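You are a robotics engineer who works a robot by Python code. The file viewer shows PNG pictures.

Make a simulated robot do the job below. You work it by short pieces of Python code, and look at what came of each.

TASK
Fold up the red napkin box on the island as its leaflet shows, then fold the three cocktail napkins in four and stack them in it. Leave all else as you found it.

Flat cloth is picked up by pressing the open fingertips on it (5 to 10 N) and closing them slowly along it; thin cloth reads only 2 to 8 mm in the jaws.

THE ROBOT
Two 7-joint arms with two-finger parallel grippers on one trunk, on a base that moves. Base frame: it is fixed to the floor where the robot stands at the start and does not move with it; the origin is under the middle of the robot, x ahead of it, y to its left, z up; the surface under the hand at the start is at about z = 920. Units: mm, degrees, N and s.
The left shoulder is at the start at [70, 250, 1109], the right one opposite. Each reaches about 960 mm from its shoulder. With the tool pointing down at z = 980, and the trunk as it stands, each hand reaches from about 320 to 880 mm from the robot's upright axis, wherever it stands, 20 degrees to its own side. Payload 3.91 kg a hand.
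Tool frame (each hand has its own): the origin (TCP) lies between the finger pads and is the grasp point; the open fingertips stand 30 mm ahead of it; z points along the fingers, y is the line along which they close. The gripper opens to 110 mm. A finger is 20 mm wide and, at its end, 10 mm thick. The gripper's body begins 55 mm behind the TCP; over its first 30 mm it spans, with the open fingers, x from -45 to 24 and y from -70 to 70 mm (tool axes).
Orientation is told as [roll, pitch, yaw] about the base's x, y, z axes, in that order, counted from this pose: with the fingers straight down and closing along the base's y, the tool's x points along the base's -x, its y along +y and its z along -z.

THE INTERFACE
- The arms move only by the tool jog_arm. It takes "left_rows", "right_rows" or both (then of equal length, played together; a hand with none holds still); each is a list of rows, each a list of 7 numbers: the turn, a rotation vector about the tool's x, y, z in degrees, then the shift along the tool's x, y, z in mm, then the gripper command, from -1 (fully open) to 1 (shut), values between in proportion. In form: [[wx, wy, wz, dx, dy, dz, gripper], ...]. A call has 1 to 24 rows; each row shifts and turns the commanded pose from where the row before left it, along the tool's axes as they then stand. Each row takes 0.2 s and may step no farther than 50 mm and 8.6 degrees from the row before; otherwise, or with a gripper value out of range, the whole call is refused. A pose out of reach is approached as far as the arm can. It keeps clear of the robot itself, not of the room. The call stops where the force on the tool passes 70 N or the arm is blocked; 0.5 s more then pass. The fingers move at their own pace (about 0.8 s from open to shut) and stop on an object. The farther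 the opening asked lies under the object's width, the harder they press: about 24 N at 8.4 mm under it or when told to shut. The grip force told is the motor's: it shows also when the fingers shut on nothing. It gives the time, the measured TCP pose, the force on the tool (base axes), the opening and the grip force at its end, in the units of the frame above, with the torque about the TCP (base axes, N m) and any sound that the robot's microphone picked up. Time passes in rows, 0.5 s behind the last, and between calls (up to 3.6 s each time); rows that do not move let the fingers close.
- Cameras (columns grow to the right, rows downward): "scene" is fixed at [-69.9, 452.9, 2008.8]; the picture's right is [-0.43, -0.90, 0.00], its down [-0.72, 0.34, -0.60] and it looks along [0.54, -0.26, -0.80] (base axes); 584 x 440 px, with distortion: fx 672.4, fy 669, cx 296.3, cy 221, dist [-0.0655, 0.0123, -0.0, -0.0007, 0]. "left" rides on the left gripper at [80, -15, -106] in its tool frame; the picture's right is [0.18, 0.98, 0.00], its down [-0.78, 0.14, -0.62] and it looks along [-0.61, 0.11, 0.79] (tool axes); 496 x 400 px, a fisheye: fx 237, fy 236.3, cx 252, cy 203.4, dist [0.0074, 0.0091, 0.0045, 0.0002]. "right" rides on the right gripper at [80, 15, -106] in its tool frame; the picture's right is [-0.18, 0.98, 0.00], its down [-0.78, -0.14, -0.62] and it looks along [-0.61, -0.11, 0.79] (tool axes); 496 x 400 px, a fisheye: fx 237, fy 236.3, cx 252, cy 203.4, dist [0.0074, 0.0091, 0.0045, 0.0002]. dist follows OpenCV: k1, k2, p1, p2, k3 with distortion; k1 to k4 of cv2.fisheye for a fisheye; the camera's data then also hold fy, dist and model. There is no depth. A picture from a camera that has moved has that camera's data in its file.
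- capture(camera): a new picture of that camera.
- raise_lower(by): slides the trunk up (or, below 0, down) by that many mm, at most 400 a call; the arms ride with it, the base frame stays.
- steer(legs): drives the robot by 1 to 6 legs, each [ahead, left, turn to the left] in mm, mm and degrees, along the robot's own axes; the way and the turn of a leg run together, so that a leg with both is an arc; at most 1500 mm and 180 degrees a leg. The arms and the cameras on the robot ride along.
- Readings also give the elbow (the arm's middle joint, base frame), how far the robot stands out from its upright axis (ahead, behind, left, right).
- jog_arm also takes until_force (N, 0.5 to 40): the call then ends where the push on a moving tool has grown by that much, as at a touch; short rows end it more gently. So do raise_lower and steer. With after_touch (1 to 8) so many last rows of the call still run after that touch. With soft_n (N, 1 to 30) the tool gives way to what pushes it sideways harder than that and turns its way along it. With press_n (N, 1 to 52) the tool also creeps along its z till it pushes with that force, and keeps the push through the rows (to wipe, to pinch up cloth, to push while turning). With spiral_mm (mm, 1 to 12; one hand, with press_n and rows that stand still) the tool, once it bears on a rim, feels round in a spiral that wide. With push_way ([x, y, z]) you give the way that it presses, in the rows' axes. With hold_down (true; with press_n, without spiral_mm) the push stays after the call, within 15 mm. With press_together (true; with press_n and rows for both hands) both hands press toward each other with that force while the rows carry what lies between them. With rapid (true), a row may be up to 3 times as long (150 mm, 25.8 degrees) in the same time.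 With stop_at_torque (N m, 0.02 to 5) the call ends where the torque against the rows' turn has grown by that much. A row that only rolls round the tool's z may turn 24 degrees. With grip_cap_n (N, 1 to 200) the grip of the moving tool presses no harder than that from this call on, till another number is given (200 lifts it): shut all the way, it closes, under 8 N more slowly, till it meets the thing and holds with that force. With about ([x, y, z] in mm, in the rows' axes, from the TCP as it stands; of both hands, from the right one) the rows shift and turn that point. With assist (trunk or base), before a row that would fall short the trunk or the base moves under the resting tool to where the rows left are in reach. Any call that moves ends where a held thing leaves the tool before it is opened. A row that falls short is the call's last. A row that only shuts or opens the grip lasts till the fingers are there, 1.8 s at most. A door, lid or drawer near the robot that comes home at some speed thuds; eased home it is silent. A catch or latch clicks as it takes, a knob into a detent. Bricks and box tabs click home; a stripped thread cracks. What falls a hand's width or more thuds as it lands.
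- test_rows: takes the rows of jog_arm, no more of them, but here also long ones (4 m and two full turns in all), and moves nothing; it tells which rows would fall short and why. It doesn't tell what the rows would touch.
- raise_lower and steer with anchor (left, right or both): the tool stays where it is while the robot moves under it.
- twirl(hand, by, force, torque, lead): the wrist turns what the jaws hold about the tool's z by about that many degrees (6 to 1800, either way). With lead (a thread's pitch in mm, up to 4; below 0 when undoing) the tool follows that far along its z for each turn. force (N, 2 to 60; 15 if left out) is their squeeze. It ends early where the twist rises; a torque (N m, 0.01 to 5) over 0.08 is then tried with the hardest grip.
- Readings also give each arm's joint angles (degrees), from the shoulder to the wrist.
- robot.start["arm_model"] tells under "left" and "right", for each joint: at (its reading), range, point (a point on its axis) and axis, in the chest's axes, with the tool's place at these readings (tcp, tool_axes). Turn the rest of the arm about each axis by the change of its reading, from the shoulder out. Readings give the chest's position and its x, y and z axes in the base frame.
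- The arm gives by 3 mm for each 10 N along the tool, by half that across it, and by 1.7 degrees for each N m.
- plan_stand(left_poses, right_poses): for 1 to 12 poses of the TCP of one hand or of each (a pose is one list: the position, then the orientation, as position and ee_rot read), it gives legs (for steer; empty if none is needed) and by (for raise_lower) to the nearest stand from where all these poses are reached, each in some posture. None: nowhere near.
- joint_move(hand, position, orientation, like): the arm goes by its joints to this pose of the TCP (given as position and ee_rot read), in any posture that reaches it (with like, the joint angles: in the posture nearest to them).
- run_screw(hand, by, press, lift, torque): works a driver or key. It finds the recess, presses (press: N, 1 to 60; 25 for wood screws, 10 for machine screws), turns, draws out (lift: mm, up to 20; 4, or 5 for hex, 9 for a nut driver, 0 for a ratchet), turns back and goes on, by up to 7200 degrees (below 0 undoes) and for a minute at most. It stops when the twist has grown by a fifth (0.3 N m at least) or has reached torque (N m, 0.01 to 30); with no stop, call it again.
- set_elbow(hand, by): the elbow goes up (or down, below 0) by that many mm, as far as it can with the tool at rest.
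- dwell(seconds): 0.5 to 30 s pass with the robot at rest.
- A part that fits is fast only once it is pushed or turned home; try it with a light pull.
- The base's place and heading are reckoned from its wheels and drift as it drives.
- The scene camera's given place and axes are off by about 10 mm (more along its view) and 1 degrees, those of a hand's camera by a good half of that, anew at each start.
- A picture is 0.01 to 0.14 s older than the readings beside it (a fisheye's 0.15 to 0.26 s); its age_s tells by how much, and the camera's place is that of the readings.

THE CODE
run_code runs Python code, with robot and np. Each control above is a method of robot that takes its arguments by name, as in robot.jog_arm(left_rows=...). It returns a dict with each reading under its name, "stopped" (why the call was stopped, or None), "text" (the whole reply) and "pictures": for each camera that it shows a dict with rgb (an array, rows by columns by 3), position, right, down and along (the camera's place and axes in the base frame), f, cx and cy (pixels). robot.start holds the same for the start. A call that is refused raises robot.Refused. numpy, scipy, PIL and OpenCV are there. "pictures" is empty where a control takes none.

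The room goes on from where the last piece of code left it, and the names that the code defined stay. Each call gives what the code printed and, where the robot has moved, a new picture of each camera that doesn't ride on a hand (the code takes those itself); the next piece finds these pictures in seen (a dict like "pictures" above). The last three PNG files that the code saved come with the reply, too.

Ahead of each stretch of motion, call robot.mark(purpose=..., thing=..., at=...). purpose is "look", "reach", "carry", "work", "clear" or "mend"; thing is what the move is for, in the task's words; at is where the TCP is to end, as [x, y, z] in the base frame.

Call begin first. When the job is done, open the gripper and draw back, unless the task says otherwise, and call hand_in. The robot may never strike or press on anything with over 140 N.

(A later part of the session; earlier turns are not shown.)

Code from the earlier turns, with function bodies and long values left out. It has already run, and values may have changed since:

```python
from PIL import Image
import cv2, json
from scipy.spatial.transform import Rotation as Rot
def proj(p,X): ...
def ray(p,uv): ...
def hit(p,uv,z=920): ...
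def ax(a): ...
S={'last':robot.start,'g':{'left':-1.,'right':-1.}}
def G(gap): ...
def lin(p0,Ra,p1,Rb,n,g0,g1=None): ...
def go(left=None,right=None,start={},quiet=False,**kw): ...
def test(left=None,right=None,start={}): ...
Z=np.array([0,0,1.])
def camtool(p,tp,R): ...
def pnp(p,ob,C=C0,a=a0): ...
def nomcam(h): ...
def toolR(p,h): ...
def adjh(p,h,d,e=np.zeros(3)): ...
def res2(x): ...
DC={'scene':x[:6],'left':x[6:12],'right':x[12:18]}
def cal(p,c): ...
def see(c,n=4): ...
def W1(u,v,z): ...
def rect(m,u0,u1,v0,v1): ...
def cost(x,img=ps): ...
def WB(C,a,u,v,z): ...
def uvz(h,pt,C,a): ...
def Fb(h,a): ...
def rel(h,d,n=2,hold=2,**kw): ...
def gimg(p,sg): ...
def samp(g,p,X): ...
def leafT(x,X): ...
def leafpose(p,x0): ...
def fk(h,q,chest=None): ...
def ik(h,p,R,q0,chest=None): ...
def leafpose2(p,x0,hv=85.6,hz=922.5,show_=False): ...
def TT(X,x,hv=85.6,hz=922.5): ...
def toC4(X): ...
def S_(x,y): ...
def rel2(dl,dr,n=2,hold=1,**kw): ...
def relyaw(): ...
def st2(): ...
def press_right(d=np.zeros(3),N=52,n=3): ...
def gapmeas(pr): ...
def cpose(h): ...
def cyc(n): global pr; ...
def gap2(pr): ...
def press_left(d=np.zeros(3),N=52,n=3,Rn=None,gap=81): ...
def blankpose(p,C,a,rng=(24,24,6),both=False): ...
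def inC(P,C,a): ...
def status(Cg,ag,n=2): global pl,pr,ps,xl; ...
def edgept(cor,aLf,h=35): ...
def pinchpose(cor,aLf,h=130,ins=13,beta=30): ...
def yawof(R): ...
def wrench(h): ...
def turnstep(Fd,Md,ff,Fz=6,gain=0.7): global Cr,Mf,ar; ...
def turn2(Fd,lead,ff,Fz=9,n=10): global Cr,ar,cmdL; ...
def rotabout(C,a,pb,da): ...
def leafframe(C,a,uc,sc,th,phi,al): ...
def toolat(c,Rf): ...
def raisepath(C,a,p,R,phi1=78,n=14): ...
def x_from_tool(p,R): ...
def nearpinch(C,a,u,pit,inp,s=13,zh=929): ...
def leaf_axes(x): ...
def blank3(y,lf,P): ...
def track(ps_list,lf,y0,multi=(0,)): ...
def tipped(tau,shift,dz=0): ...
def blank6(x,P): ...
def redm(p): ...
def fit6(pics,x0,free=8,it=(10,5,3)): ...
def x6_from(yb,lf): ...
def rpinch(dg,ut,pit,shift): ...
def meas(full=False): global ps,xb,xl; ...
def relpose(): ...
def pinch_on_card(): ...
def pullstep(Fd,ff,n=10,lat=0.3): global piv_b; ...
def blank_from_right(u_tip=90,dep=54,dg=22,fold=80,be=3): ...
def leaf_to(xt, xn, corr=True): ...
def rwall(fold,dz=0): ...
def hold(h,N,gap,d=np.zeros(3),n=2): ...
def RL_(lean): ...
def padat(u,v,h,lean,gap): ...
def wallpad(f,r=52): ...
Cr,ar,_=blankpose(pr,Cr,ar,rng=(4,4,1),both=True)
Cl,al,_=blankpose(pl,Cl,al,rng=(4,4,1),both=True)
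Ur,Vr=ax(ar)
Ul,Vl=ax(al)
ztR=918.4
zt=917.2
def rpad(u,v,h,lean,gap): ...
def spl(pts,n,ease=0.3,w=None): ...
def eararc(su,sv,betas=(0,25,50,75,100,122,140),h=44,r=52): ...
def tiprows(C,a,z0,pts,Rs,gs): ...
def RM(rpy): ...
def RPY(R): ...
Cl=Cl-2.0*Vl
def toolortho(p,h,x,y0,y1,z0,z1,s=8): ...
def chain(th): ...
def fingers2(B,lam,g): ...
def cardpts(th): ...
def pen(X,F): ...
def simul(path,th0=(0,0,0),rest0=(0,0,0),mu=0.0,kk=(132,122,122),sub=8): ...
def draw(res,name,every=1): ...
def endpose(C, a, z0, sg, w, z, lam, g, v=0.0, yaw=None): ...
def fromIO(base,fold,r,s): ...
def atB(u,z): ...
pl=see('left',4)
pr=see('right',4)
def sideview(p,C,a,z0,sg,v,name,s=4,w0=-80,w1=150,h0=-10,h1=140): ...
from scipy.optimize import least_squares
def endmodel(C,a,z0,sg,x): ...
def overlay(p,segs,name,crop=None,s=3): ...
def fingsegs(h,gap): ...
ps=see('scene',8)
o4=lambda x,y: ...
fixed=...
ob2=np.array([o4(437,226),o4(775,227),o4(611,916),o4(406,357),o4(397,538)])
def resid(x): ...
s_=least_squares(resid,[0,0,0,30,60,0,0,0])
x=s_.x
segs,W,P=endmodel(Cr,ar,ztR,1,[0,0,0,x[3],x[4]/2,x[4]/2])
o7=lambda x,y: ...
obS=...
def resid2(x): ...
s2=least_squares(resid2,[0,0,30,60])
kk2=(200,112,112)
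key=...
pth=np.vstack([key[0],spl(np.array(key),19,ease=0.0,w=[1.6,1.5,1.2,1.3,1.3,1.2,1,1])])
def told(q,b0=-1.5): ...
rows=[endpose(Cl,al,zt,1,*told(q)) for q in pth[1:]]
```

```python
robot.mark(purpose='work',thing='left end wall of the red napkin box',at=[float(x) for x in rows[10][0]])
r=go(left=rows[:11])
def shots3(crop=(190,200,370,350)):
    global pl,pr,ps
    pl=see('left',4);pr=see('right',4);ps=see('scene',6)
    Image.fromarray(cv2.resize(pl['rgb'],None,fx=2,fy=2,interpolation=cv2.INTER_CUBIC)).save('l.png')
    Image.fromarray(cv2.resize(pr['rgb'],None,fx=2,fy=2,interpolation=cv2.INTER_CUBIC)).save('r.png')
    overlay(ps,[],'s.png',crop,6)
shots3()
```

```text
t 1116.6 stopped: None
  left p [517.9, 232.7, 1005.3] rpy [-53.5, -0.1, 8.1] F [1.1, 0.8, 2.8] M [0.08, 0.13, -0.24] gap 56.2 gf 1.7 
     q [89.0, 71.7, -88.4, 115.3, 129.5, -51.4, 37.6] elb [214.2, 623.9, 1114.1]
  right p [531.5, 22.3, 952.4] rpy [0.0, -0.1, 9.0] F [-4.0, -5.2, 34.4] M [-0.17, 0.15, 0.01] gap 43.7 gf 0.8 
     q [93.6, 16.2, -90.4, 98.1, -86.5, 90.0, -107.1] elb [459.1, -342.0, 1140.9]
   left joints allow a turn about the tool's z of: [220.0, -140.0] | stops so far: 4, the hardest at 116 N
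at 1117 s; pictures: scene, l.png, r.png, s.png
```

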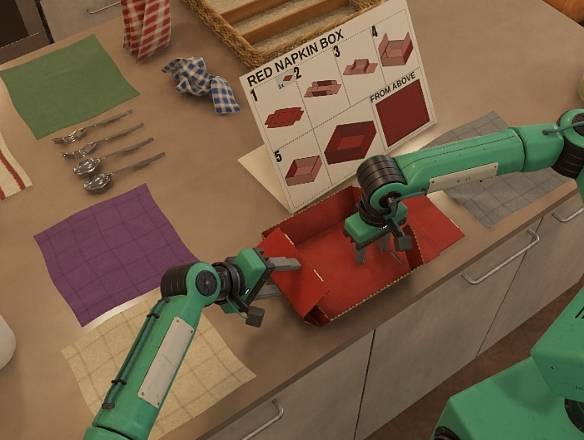

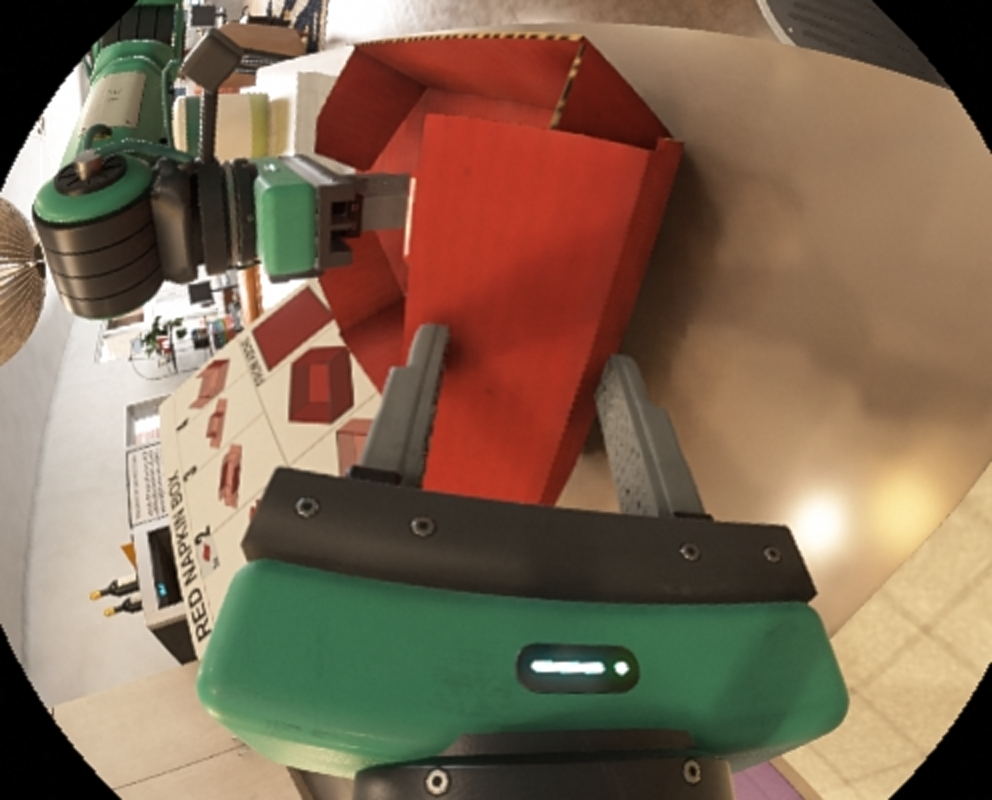

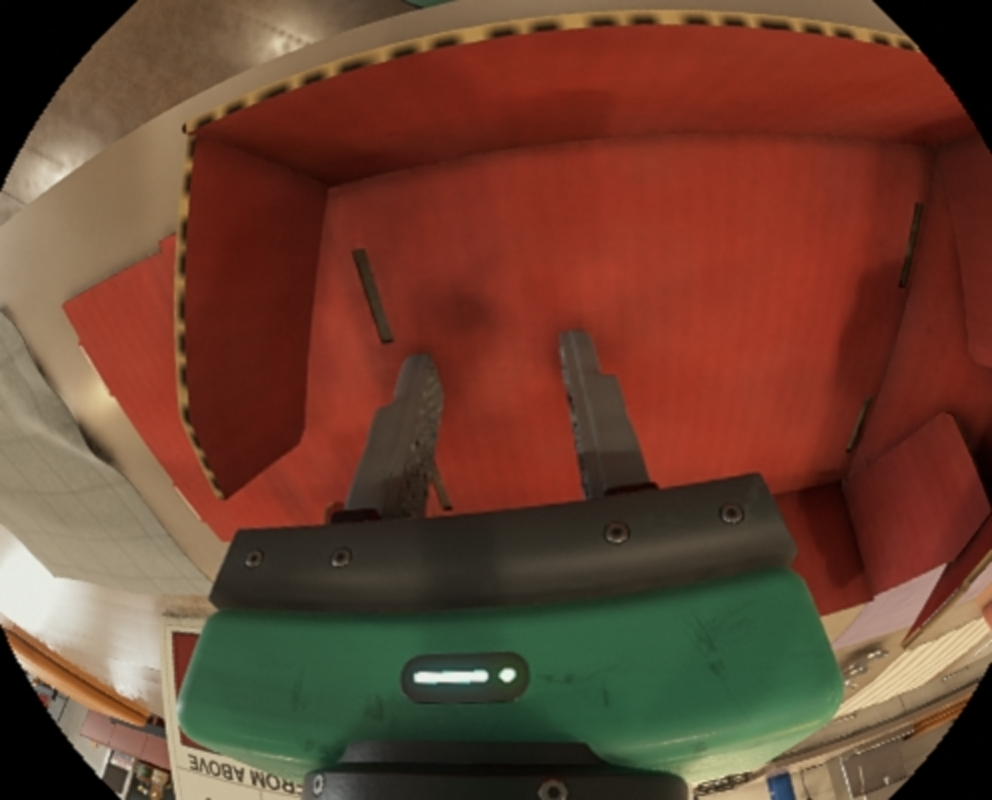

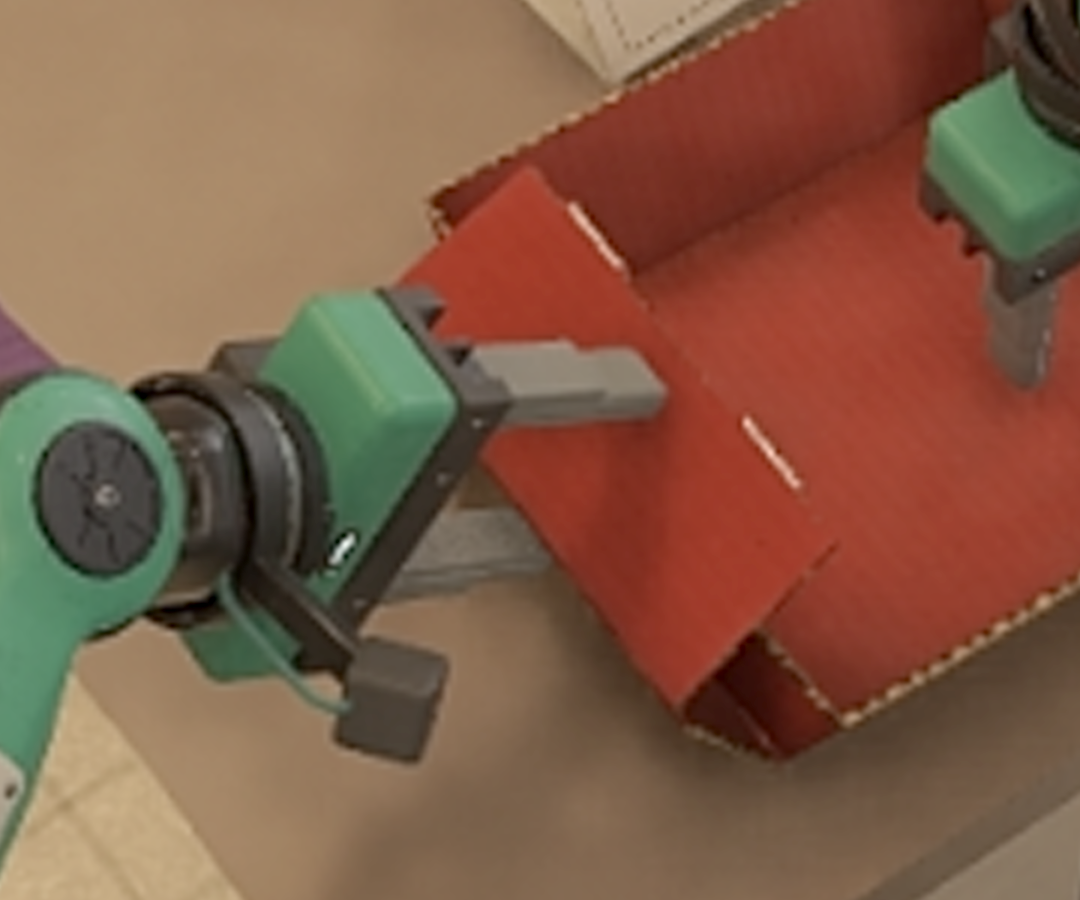

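```python
robot.mark(purpose='work',thing='left end wall of the red napkin box',at=[float(x) for x in rows[-1][0]])
r=go(left=rows[11:])
shots3((220,190,400,340))
```

```text
t 1118.6 stopped: None
  left p [526.2, 176.2, 1011.6] rpy [-13.9, -0.3, 8.1] F [1.3, -11.3, 25.3] M [-1.06, 0.08, -0.05] gap 56.6 gf 8.1 
     q [106.1, 49.9, -97.3, 113.3, 105.9, -77.3, 70.4] elb [332.8, 543.0, 1187.9]
  right p [531.4, 22.3, 952.4] rpy [0.2, -0.3, 9.0] F [-1.1, 1.2, 33.1] M [-0.18, 0.13, -0.03] gap 43.7 gf 0.3 
     q [93.7, 16.0, -90.3, 97.9, -86.5, 90.0, -107.0] elb [458.9, -341.0, 1140.1]
   left joints allow a turn about the tool's z of: [240.0, -100.0] | stops so far: 4, the hardest at 116 N
at 1119 s; pictures: scene, l.png, r.png, s.png
```

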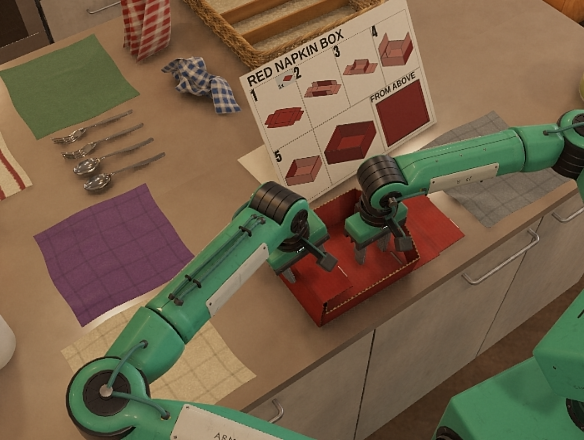

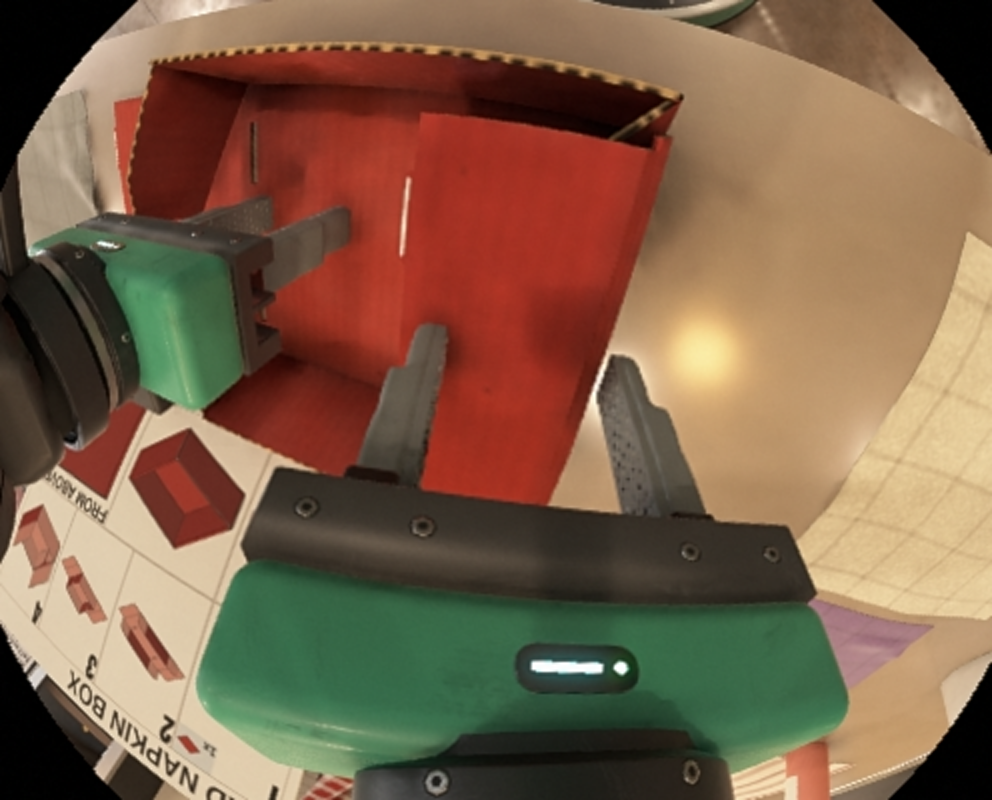

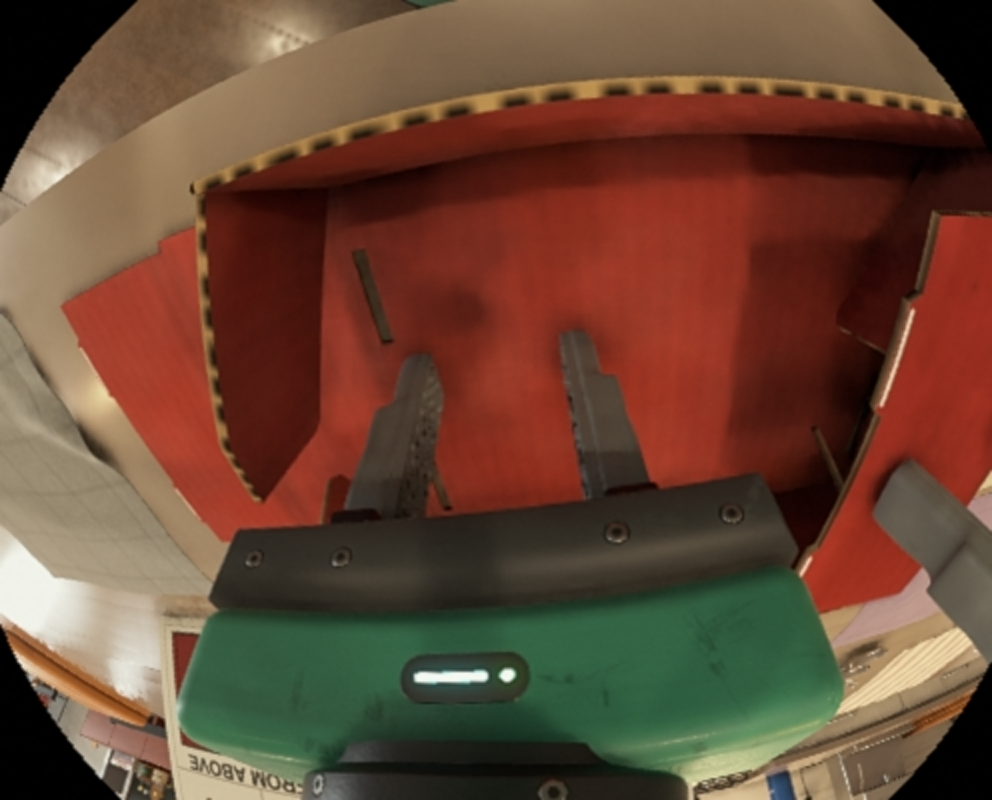

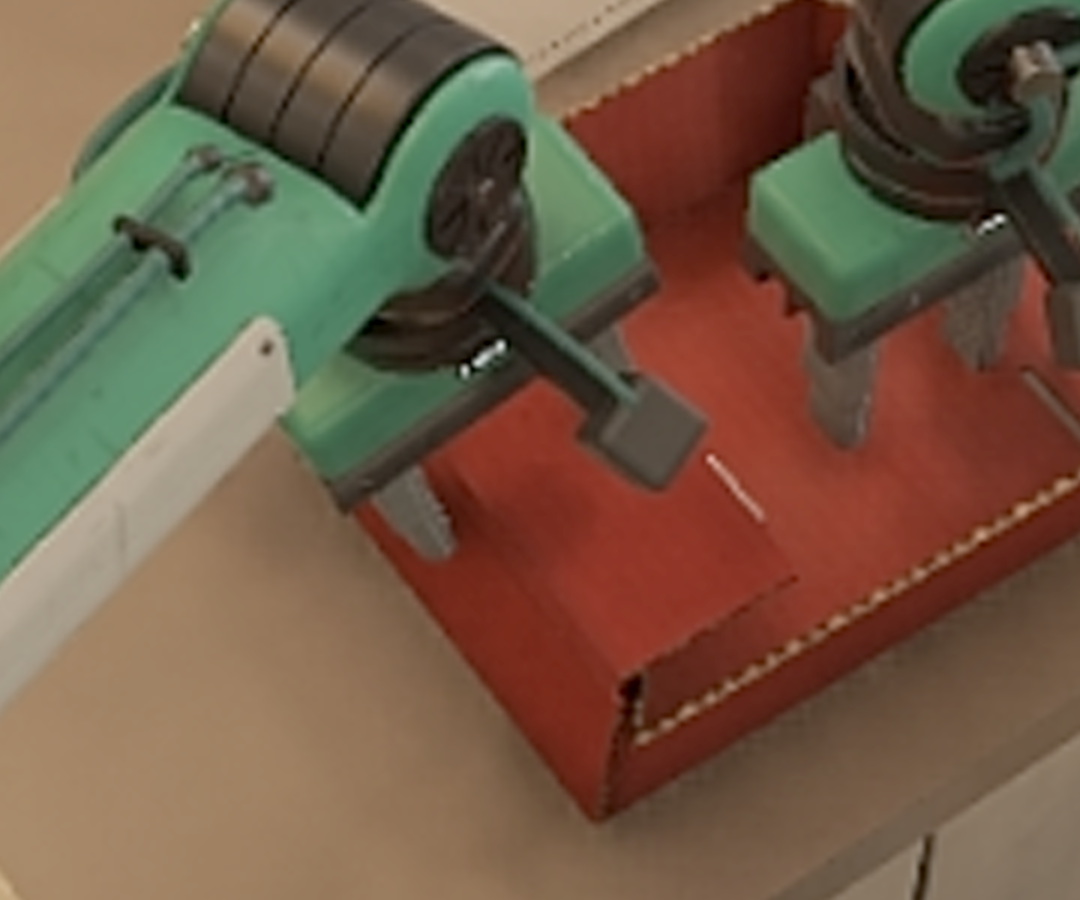

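```python
def IO(h,C,a,z0,sg):
    g=S['last'][h+'_finger_gap']; s=1 if h=='left' or True else -1
    out=[]
    for y in (-sg*g/2,sg*g/2):
        q=uvz(h,np.array([0,y,30]),C,a); out.append((sg*q[0]-107.4,q[2]-z0))
    return np.round(out,1)
print(IO('left',Cl,al,zt,1))
def fromIO2(I,O):
    I=np.array(I,float);O=np.array(O,float); d=O-I; g=np.linalg.norm(d); lam=np.degrees(np.arctan2(-d[1],d[0])); B=I-10*d/g
    return (B[0],B[1],lam,g)
cq=cpose('left')
q1=told(fromIO2((-47,79),(2.5,52))); print(q1)
pT,RT,gT=endpose(Cl,al,zt,1,*q1)
rows=lin(cq[0],cq[1],pT,RT,5,G(53),gT)
robot.mark(purpose='mend',thing='left ears of the red napkin box',at=[float(x) for x in pT])
r=go(left=rows,start={'left':cq})
print(IO('left',Cl,al,zt,1))
shots3((220,190,400,340))
```

```text
[[-55.9  72.1]
 [ -0.9  58.5]]
(np.float64(-57.85220413678716), np.float64(85.737565892793), np.float64(29.472393501190247), np.float64(56.38483838763751))
t 1120.1 stopped: None
  left p [526.1, 186.4, 1013.9] rpy [-29.0, 0.7, 8.3] F [1.6, -0.2, 2.8] M [0.01, 0.13, -0.15] gap 57.3 gf 2.8 
     q [101.7, 57.5, -93.8, 114.8, 111.4, -66.8, 63.3] elb [297.0, 577.1, 1159.0]
  right p [531.5, 22.4, 952.4] rpy [0.1, -0.1, 9.0] F [-2.2, -3.5, 33.7] M [-0.15, 0.14, -0.04] gap 43.7 gf 0.1 
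     q [93.8, 16.2, -90.2, 98.2, -86.4, 90.1, -107.0] elb [459.1, -342.1, 1139.9]
   left joints allow a turn about the tool's z of: [240.0, -110.0] | stops so far: 4, the hardest at 116 N
[[-50.7  84.4]
 [ -0.6  56.6]]
at 1120 s; pictures: scene, l.png, r.png, s.png
```

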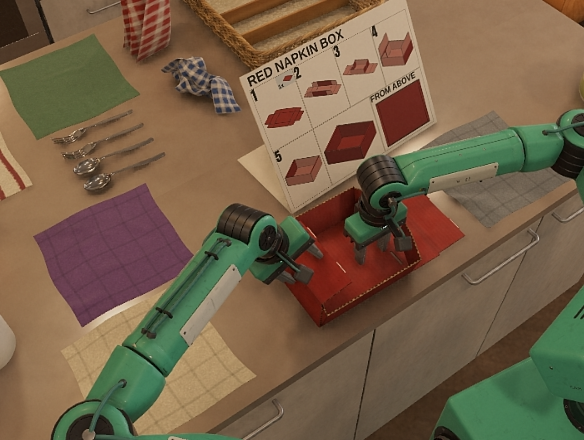

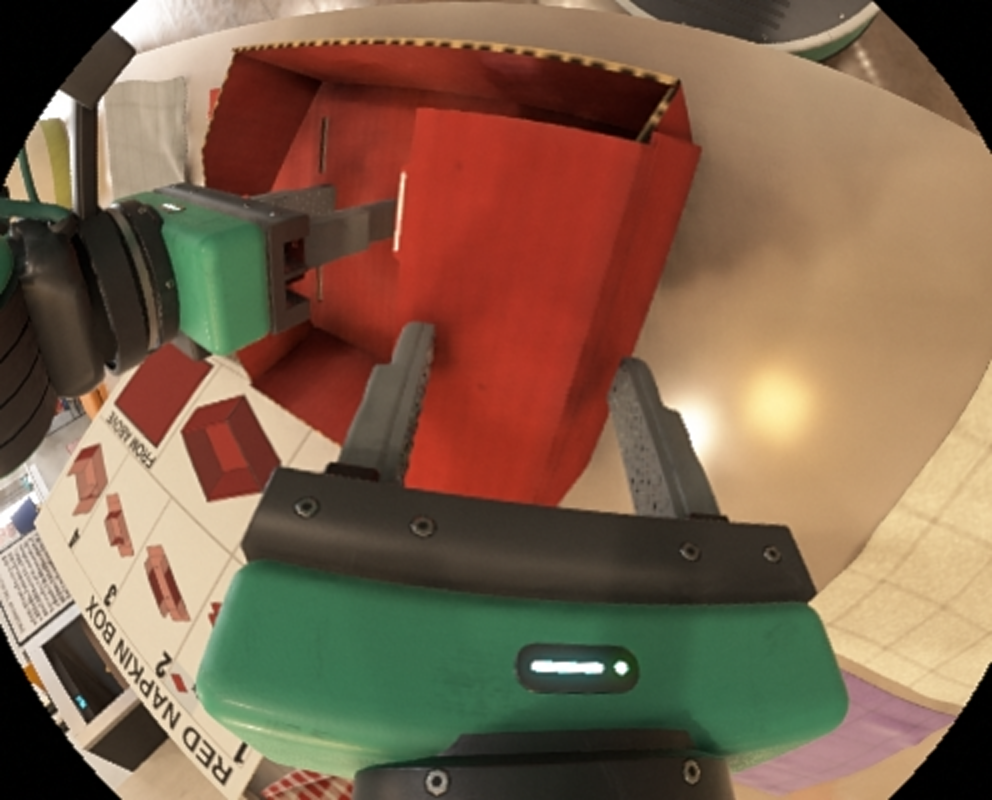

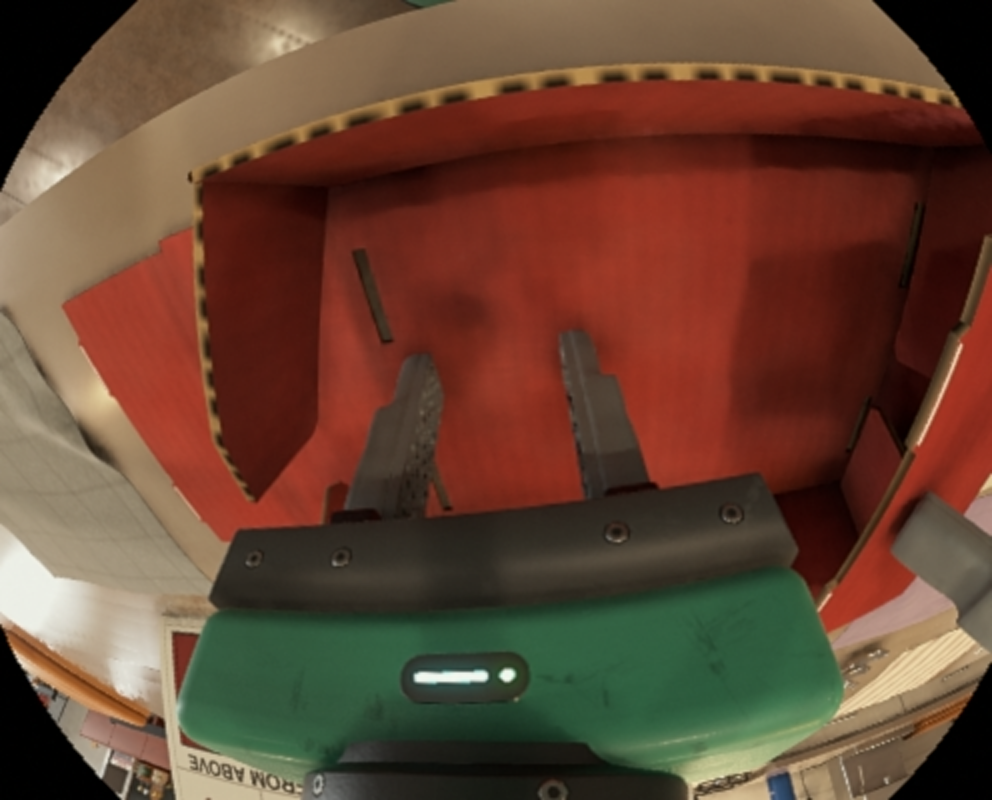

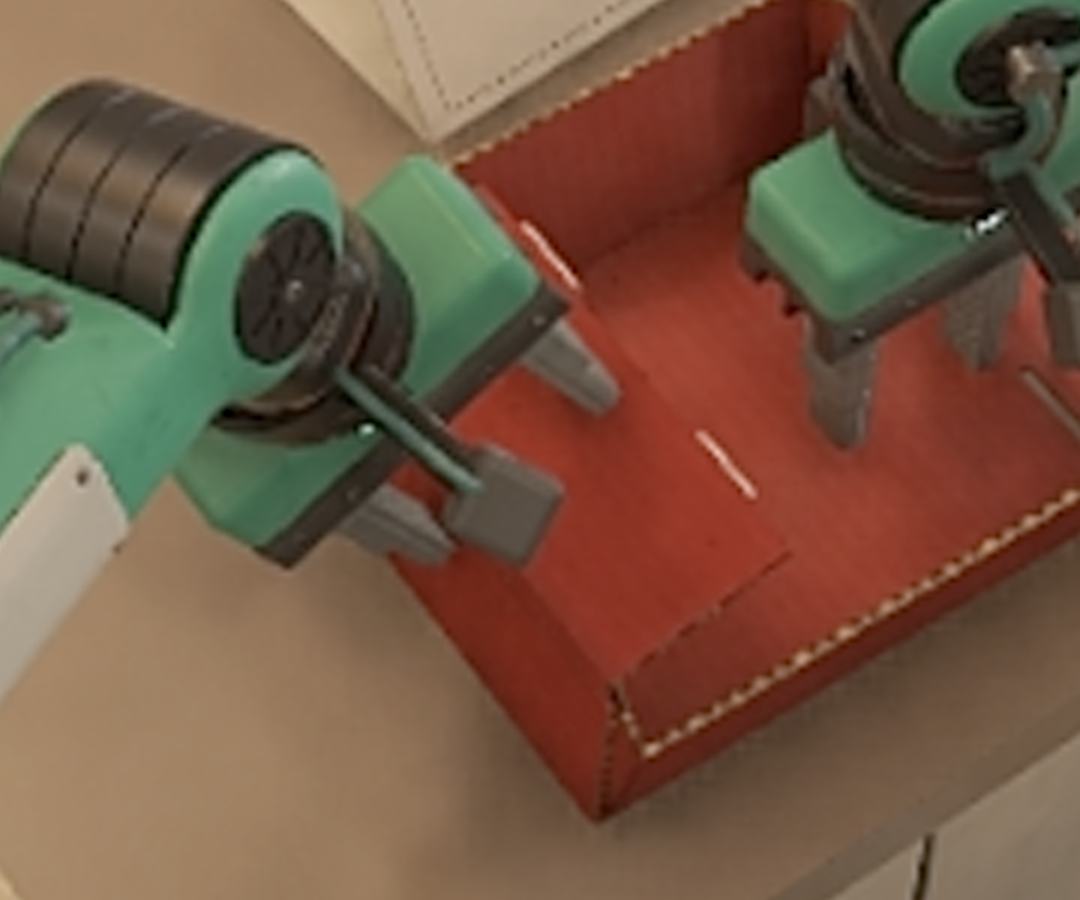

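```python
pr=see('right',10);pl=see('left',8)
def earsegs(C,a,z0,sg,sv,wall,ear):
    U_,V_=ax(a); w=np.radians(wall); e=np.radians(ear)
    up=np.sin(w)*Z+sv*np.cos(w)*V_; nin=np.cos(w)*Z-sv*np.sin(w)*V_; d=np.cos(e)*sg*U_+np.sin(e)*nin
    o=WB(C,a,sg*104.8,sv*85.6,z0+1.5); q=[o+3*up,o+66*up,o+66*up+55*d,o+56*up+80*d,o+3*up+80*d,o+3*up]
    return list(zip(q[:-1],q[1:]))+[(o+67*up,o+67*up-sg*209.6*U_)]
sg=[]
for sv in (-1,1): sg+=earsegs(Cr,ar,ztR,1,sv,86,95)
sg+=[(WB(Cr,ar,100.7,s*28,ztR+3),WB(Cr,ar,100.7,s*63,ztR+3)) for s in (-1,1)]
im=pr['rgb'].astype(float); pr2=dict(pr); pr2['rgb']=np.clip(im*1.8,0,255).astype(np.uint8)
overlay(pr2,sg,'a.png',(370,40,496,320),4)
overlay(pr2,[],'b.png',(370,40,496,320),4)
Image.fromarray(np.hstack([np.array(Image.open('a.png')),np.array(Image.open('b.png'))])).save('a.png')
sg=[]
for sv in (-1,): sg+=earsegs(Cl,al,zt,1,sv,86,95)
overlay(pl,sg+endmodel(Cl,al,zt,1,[0,0,0,88,48,44])[0],'c.png',(190,10,380,270),4)
```

```text
at 1120 s; pictures: b.png, a.png, c.png
```

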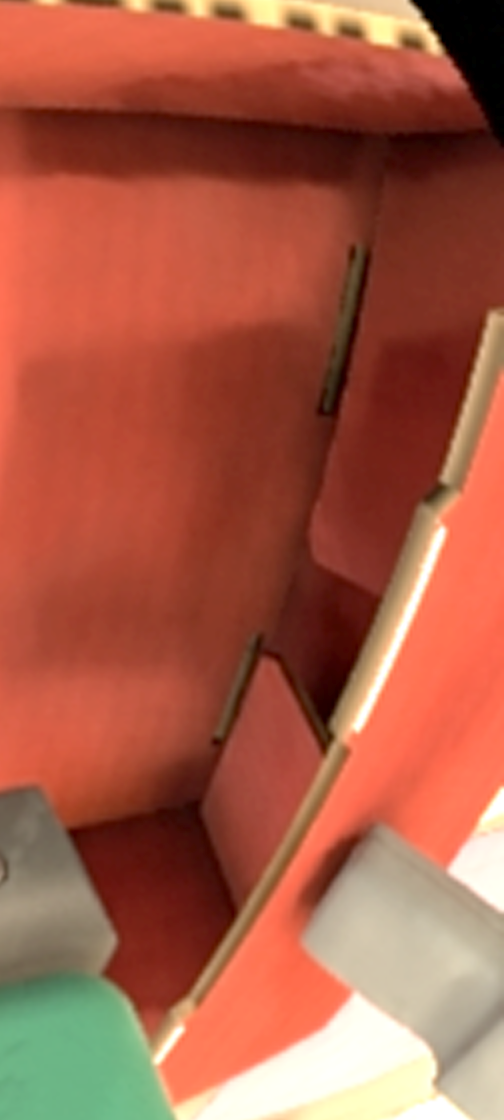

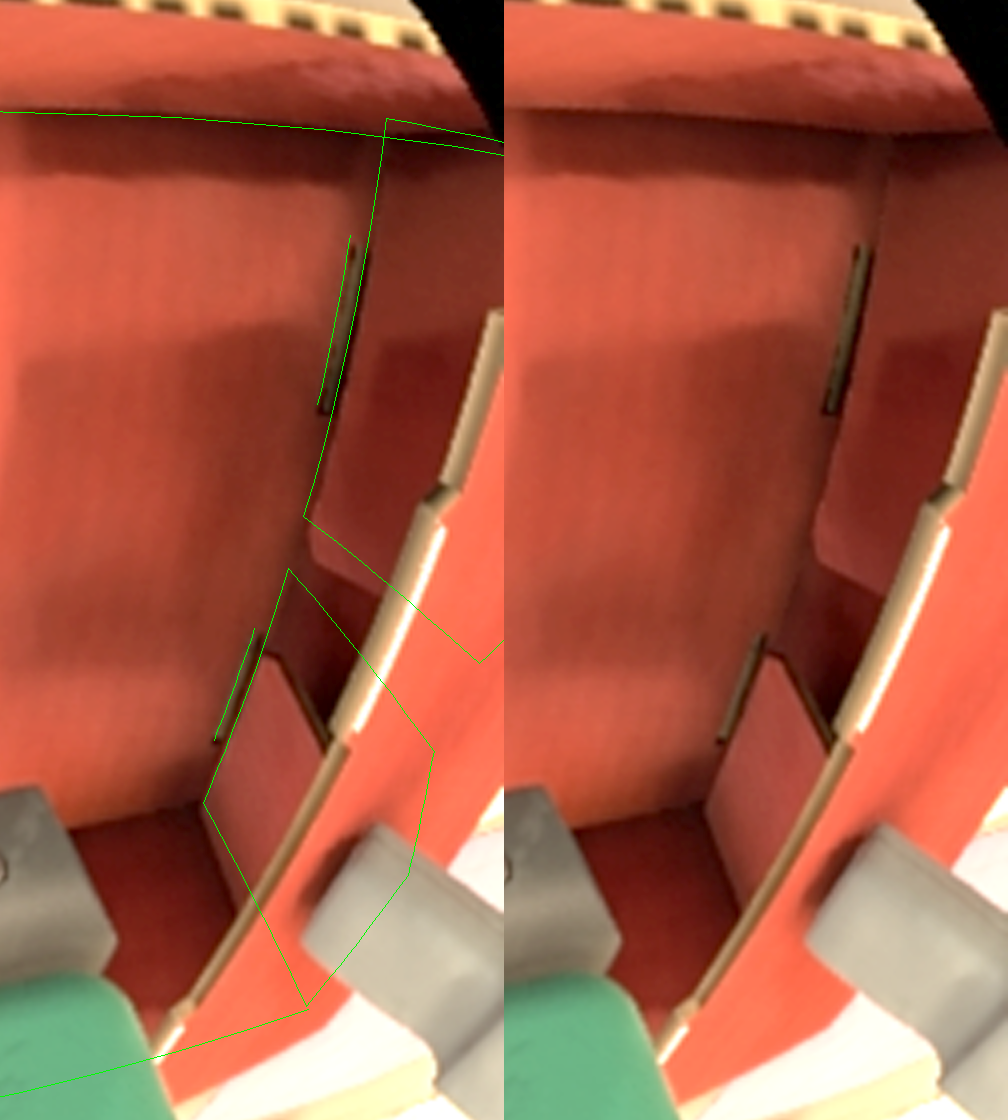

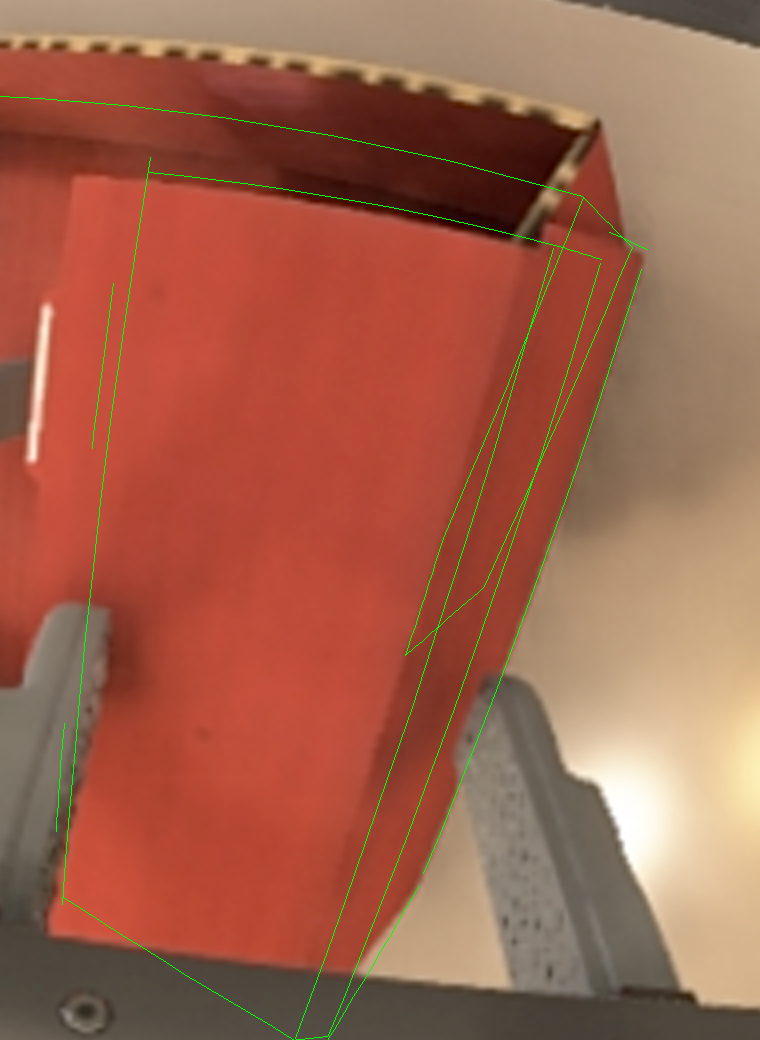

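```python
oc=lambda x,y,ox,oy,s:((x+0.5)/s-0.5+ox,(y+0.5)/s-0.5+oy)
ob=np.array([oc(643,255,190,10,4),oc(420,885,190,10,4),oc(545,222,190,10,4),oc(74,177,190,10,4),oc(47,305,190,10,4),oc(32,462,190,10,4),(325/2,117/2),(323/2,172/2),oc(520,241,190,10,4)])
def resid(x):
    segs,W,P=endmodel(Cl,al,zt,1,[x[0],x[1],x[2],x[3],x[4]/2,x[4]/2]); f=np.radians(x[3]+x[4]); d=np.array([np.cos(f),np.sin(f)]); nf=np.array([np.sin(f),-np.cos(f)]); b=np.radians(x[3]); n=np.array([np.sin(b),-np.cos(b)])
    X=np.array([W(P[0]+1.5*n,-86.5),W(P[0]+1.5*n,86.5),W(P[1],-86.5),W(P[3]+1.5*nf,-79.5),W(P[3]+2*d+1.5*nf,-58),W(P[3]+2*d+1.5*nf,-31),W((-208.1,3),-63),W((-208.1,3),-28),W(P[2]+1.5*nf,-82.5)])
    return (proj(pl,X)-ob).ravel()
s_=least_squares(resid,[0,0,0,90,90]); print(np.round(s_.x,1),np.round(s_.fun,1))
x=s_.x; print(chain(np.radians([x[3],x[4]/2,x[4]/2])))
ps=see('scene',8)
obS=np.array([oc(600,820,220,190,6),oc(614,686,220,190,6),oc(793,550,220,190,6),oc(752,494,220,190,6),oc(700,432,220,190,6),oc(578,288,220,190,6),oc(527,224,220,190,6),oc(1025,372,220,190,6)])
def resid2(x):
    segs,W,P=endmodel(Cr,ar,ztR,1,[x[0],x[1],0,x[2],x[3]/2,x[3]/2]); f=np.radians(x[2]+x[3]); d=np.array([np.cos(f),np.sin(f)]); nf=np.array([np.sin(f),-np.cos(f)])
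    X=np.array([W(P[0],-86.5),W((P[1]+P[2])/2,-85),W(P[3],-79.5)]+[W(P[3]+2*d+1.5*nf,v) for v in (-58,-31,31,58)]+[W((-208.1,3),-28)])
    return (proj(ps,X)-obS).ravel()
s2=least_squares(resid2,[0,0,90,90]); print(np.round(s2.x,1),np.round(s2.fun,1)); print(chain(np.radians([s2.x[2],s2.x[3]/2,s2.x[3]/2])))
```

```text
[-2.2  1.5 -1.6 92.1 77.8] [-0.2  0.1 -0.8 -0.1  3.9  1.5 -0.  -0.7 -0.3 -0.1 -0.5 -0.6  1.1 -0.5  0.2 -0.7 -3.4  0.2]
[[  0.     1.5 ]
 [ -2.46  68.05]
 [ -7.71  74.09]
 [-71.4   85.46]]
[ 1.5  4.  91.2 82.3] [-0.3  0.1 -0.1  1.4 -0.   0.1  0.4 -0.3 -0.  -0.6  0.2 -0.1  0.3  0.7 -0.5 -1.5]
[[  0.     1.5 ]
 [ -1.42  68.08]
 [ -6.81  73.99]
 [-71.1   81.26]]
at 1120 s; pictures: none, as the robot has not moved
```

```python
io=IO('left',Cl,al,zt,1)
keys=[np.r_[io[0],io[1]],(-49.5,77,2.2,55.5),(-49.5,69,2.6,53),(-47,57,2.6,47),(-40,42,2.2,37)]
pth=spl(np.array([(k[0],k[1],0,k[2],k[3]) for k in keys]),12,ease=0.0,w=[1.6,1.6,1.3,1,0.9])
rows=[endpose(Cl,al,zt,1,*fromIO2(q[:2],q[3:])) for q in pth]
print(np.round([fromIO2(q[:2],q[3:]) for q in pth],1))
robot.mark(purpose='work',thing='left inner wall of the red napkin box',at=[float(x) for x in rows[-1][0]])
r=go(left=rows,until_force=10)
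print(IO('left',Cl,al,zt,1))
shots3((220,190,400,340))
```

```text
[[-59.1  86.2  26.6  56.8]
 [-58.8  83.   24.2  56.3]
 [-58.7  79.9  21.9  55.9]
 [-58.9  76.6  19.7  55.4]
 [-59.1  73.1  17.7  54.7]
 [-58.9  69.3  15.7  53.9]
 [-58.4  65.3  13.9  52.8]
 [-57.4  61.   12.1  51.4]
 [-56.   56.6  10.6  49.6]
 [-54.2  52.2   9.3  47.4]
 [-52.1  47.7   8.   45. ]
 [-49.9  43.2   6.8  42.5]]
t 1121.5 stopped: stopped in row 4 (left hand): the force on the tool changed by as much as was asked; the commanded pose now lies on the row's line, as far along as the tool got
  left p [526.5, 185.2, 1016.4] rpy [-24.4, -0.1, 8.5] F [1.2, 0.0, 2.8] M [-0.03, 0.15, -0.11] gap 56.2 gf 0.3 
     q [103.4, 55.6, -94.4, 114.6, 109.2, -70.4, 66.0] elb [306.0, 569.0, 1167.8]
  right p [531.5, 22.4, 952.4] rpy [0.1, -0.1, 9.0] F [-2.5, -2.7, 33.7] M [-0.14, 0.14, 0.0] gap 43.7 gf 0.0 
     q [93.9, 16.2, -90.2, 98.2, -86.4, 90.1, -107.0] elb [459.1, -342.1, 1139.9]
   left joints allow a turn about the tool's z of: [240.0, -110.0] | stops so far: 4, the hardest at 116 N | stopped in row 4 (left hand): the force on the tool changed by as much as was asked; the commanded pose now lies on the row's line, as far along as the tool got
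[[-50.3  83.5]
 [  0.9  60.3]]
at 1121 s; pictures: scene, l.png, r.png, s.png
```

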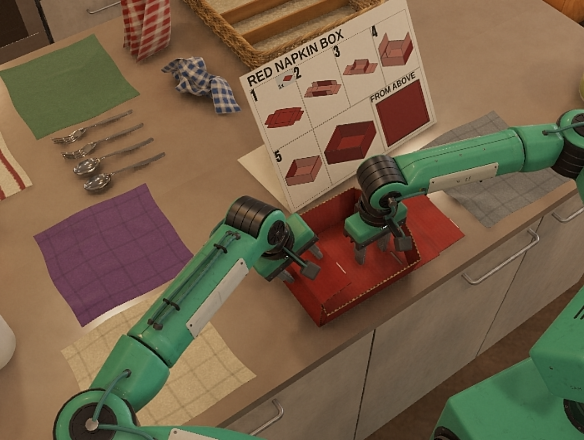

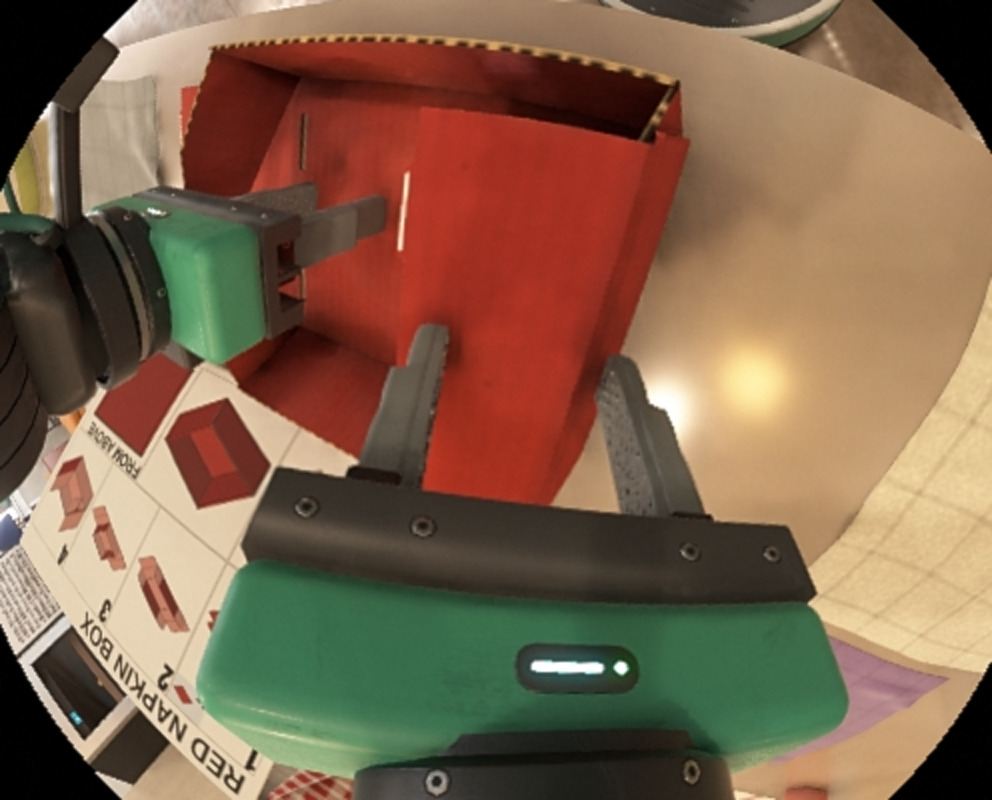

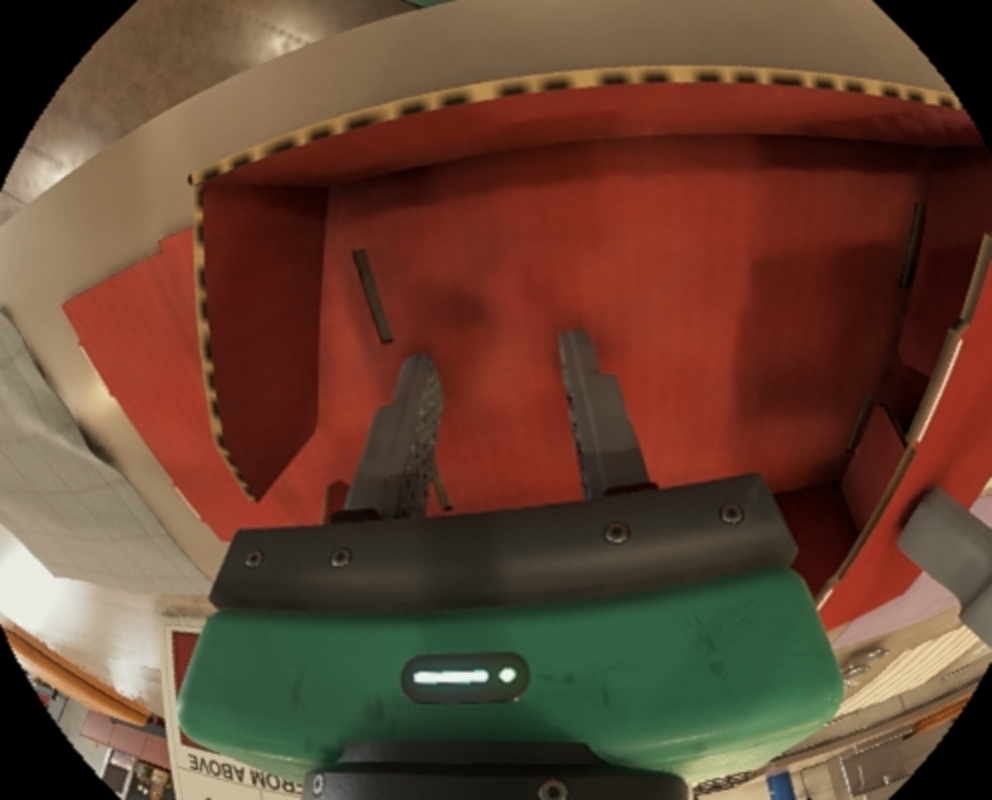

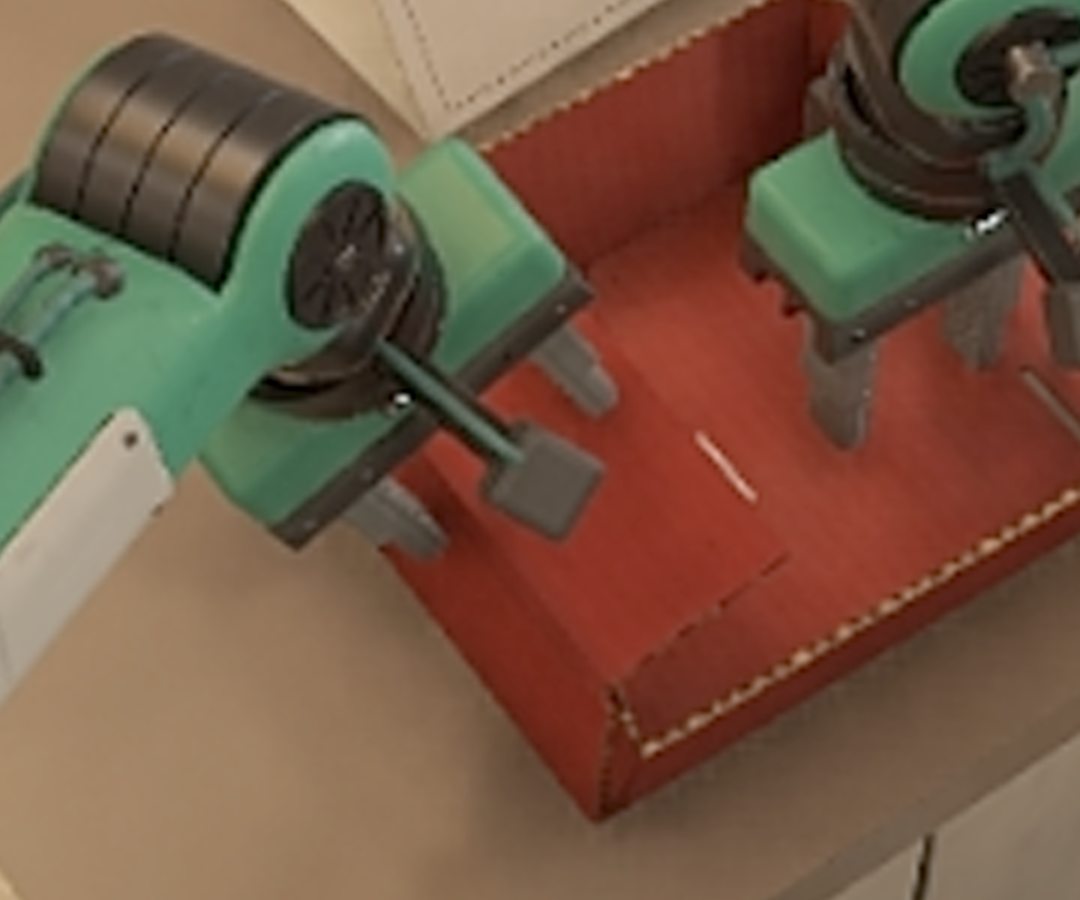

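```python
pr=see('right',10);pl=see('left',10);ps=see('scene',10)
def onU(p,px,C,a,z0,u):
    U_,V_=ax(a); r_=ray(p,px)[0]; t=(u-(p['position']-C)@U_)/(r_@U_); X=p['position']+t*r_; return np.round([(X-C)@V_,X[2]-z0],1)
def onZ(p,px,C,a,z0,h):
    X=hit(p,px,z0+h)[0]; return np.round(inC(X,C,a),1)
print('right cam',inC(pr['position'],Cr,ar),pr['position'][2]-ztR,'left cam',inC(pl['position'],Cl,al),pl['position'][2]-zt)
for h in (64,66,68):
    print(h,'R corner',onZ(pr,(195/2,180/2),Cr,ar,ztR,h),'mid',onZ(pr,(650/2,73/2),Cr,ar,ztR,h),'Lcam',onZ(pl,(678/2,82/2),Cl,al,zt,h),onZ(pl,(213/2,48/2),Cl,al,zt,h),'scene',onZ(ps,oc(650,752,220,190,6),Cr,ar,ztR,h))
print('inner base corner',onZ(pr,(328/2,188/2),Cr,ar,ztR,3),'ear bottom tip',[onZ(pr,(318/2,420/2),Cr,ar,ztR,h) for h in (3,10,20)],'ear top tip',[onZ(pr,(258/2,500/2),Cr,ar,ztR,h) for h in (50,60,70)])
def enh(p,crop,s,g=0.6):
    im=cv2.resize(p['rgb'][crop[1]:crop[3],crop[0]:crop[2]],None,fx=s,fy=s,interpolation=cv2.INTER_CUBIC); return np.clip((im/255.)**g*255,0,255).astype(np.uint8)
Image.fromarray(enh(pr,(60,20,260,290),4)).save('a.png')
Image.fromarray(enh(ps,(240,170,450,340),6,0.75)).save('b.png')
Image.fromarray(enh(pl,(70,10,360,270),4)).save('c.png')
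```

```text
right cam [-45.38 -99.62] 144.44776903921604 left cam [121.39 -86.16] 208.80474125693172
64 R corner [-103.4 -100.4] mid [ -21.7 -100.7] Lcam [ 104.6 -100.8] [-104.7 -100.3] scene [104.4 -98.9]
66 R corner [-102.  -100.3] mid [ -22.2 -100.7] Lcam [ 104.8 -100.6] [-101.6 -100.1] scene [105.1 -99.8]
68 R corner [-100.5 -100.3] mid [ -22.8 -100.7] Lcam [ 105.1 -100.4] [-98.5 -99.9] scene [ 105.8 -100.6]
inner base corner [-102.2  -83.5] ear bottom tip [array([-139.1,    2.7]), array([-134.5,   -2.4]), array([-127.8,   -9.6])] ear top tip [array([-145.9,   -1.8]), array([-135.3,  -12.2]), array([-124.6,  -22.5])]
at 1121 s; pictures: a.png, b.png, c.png
```

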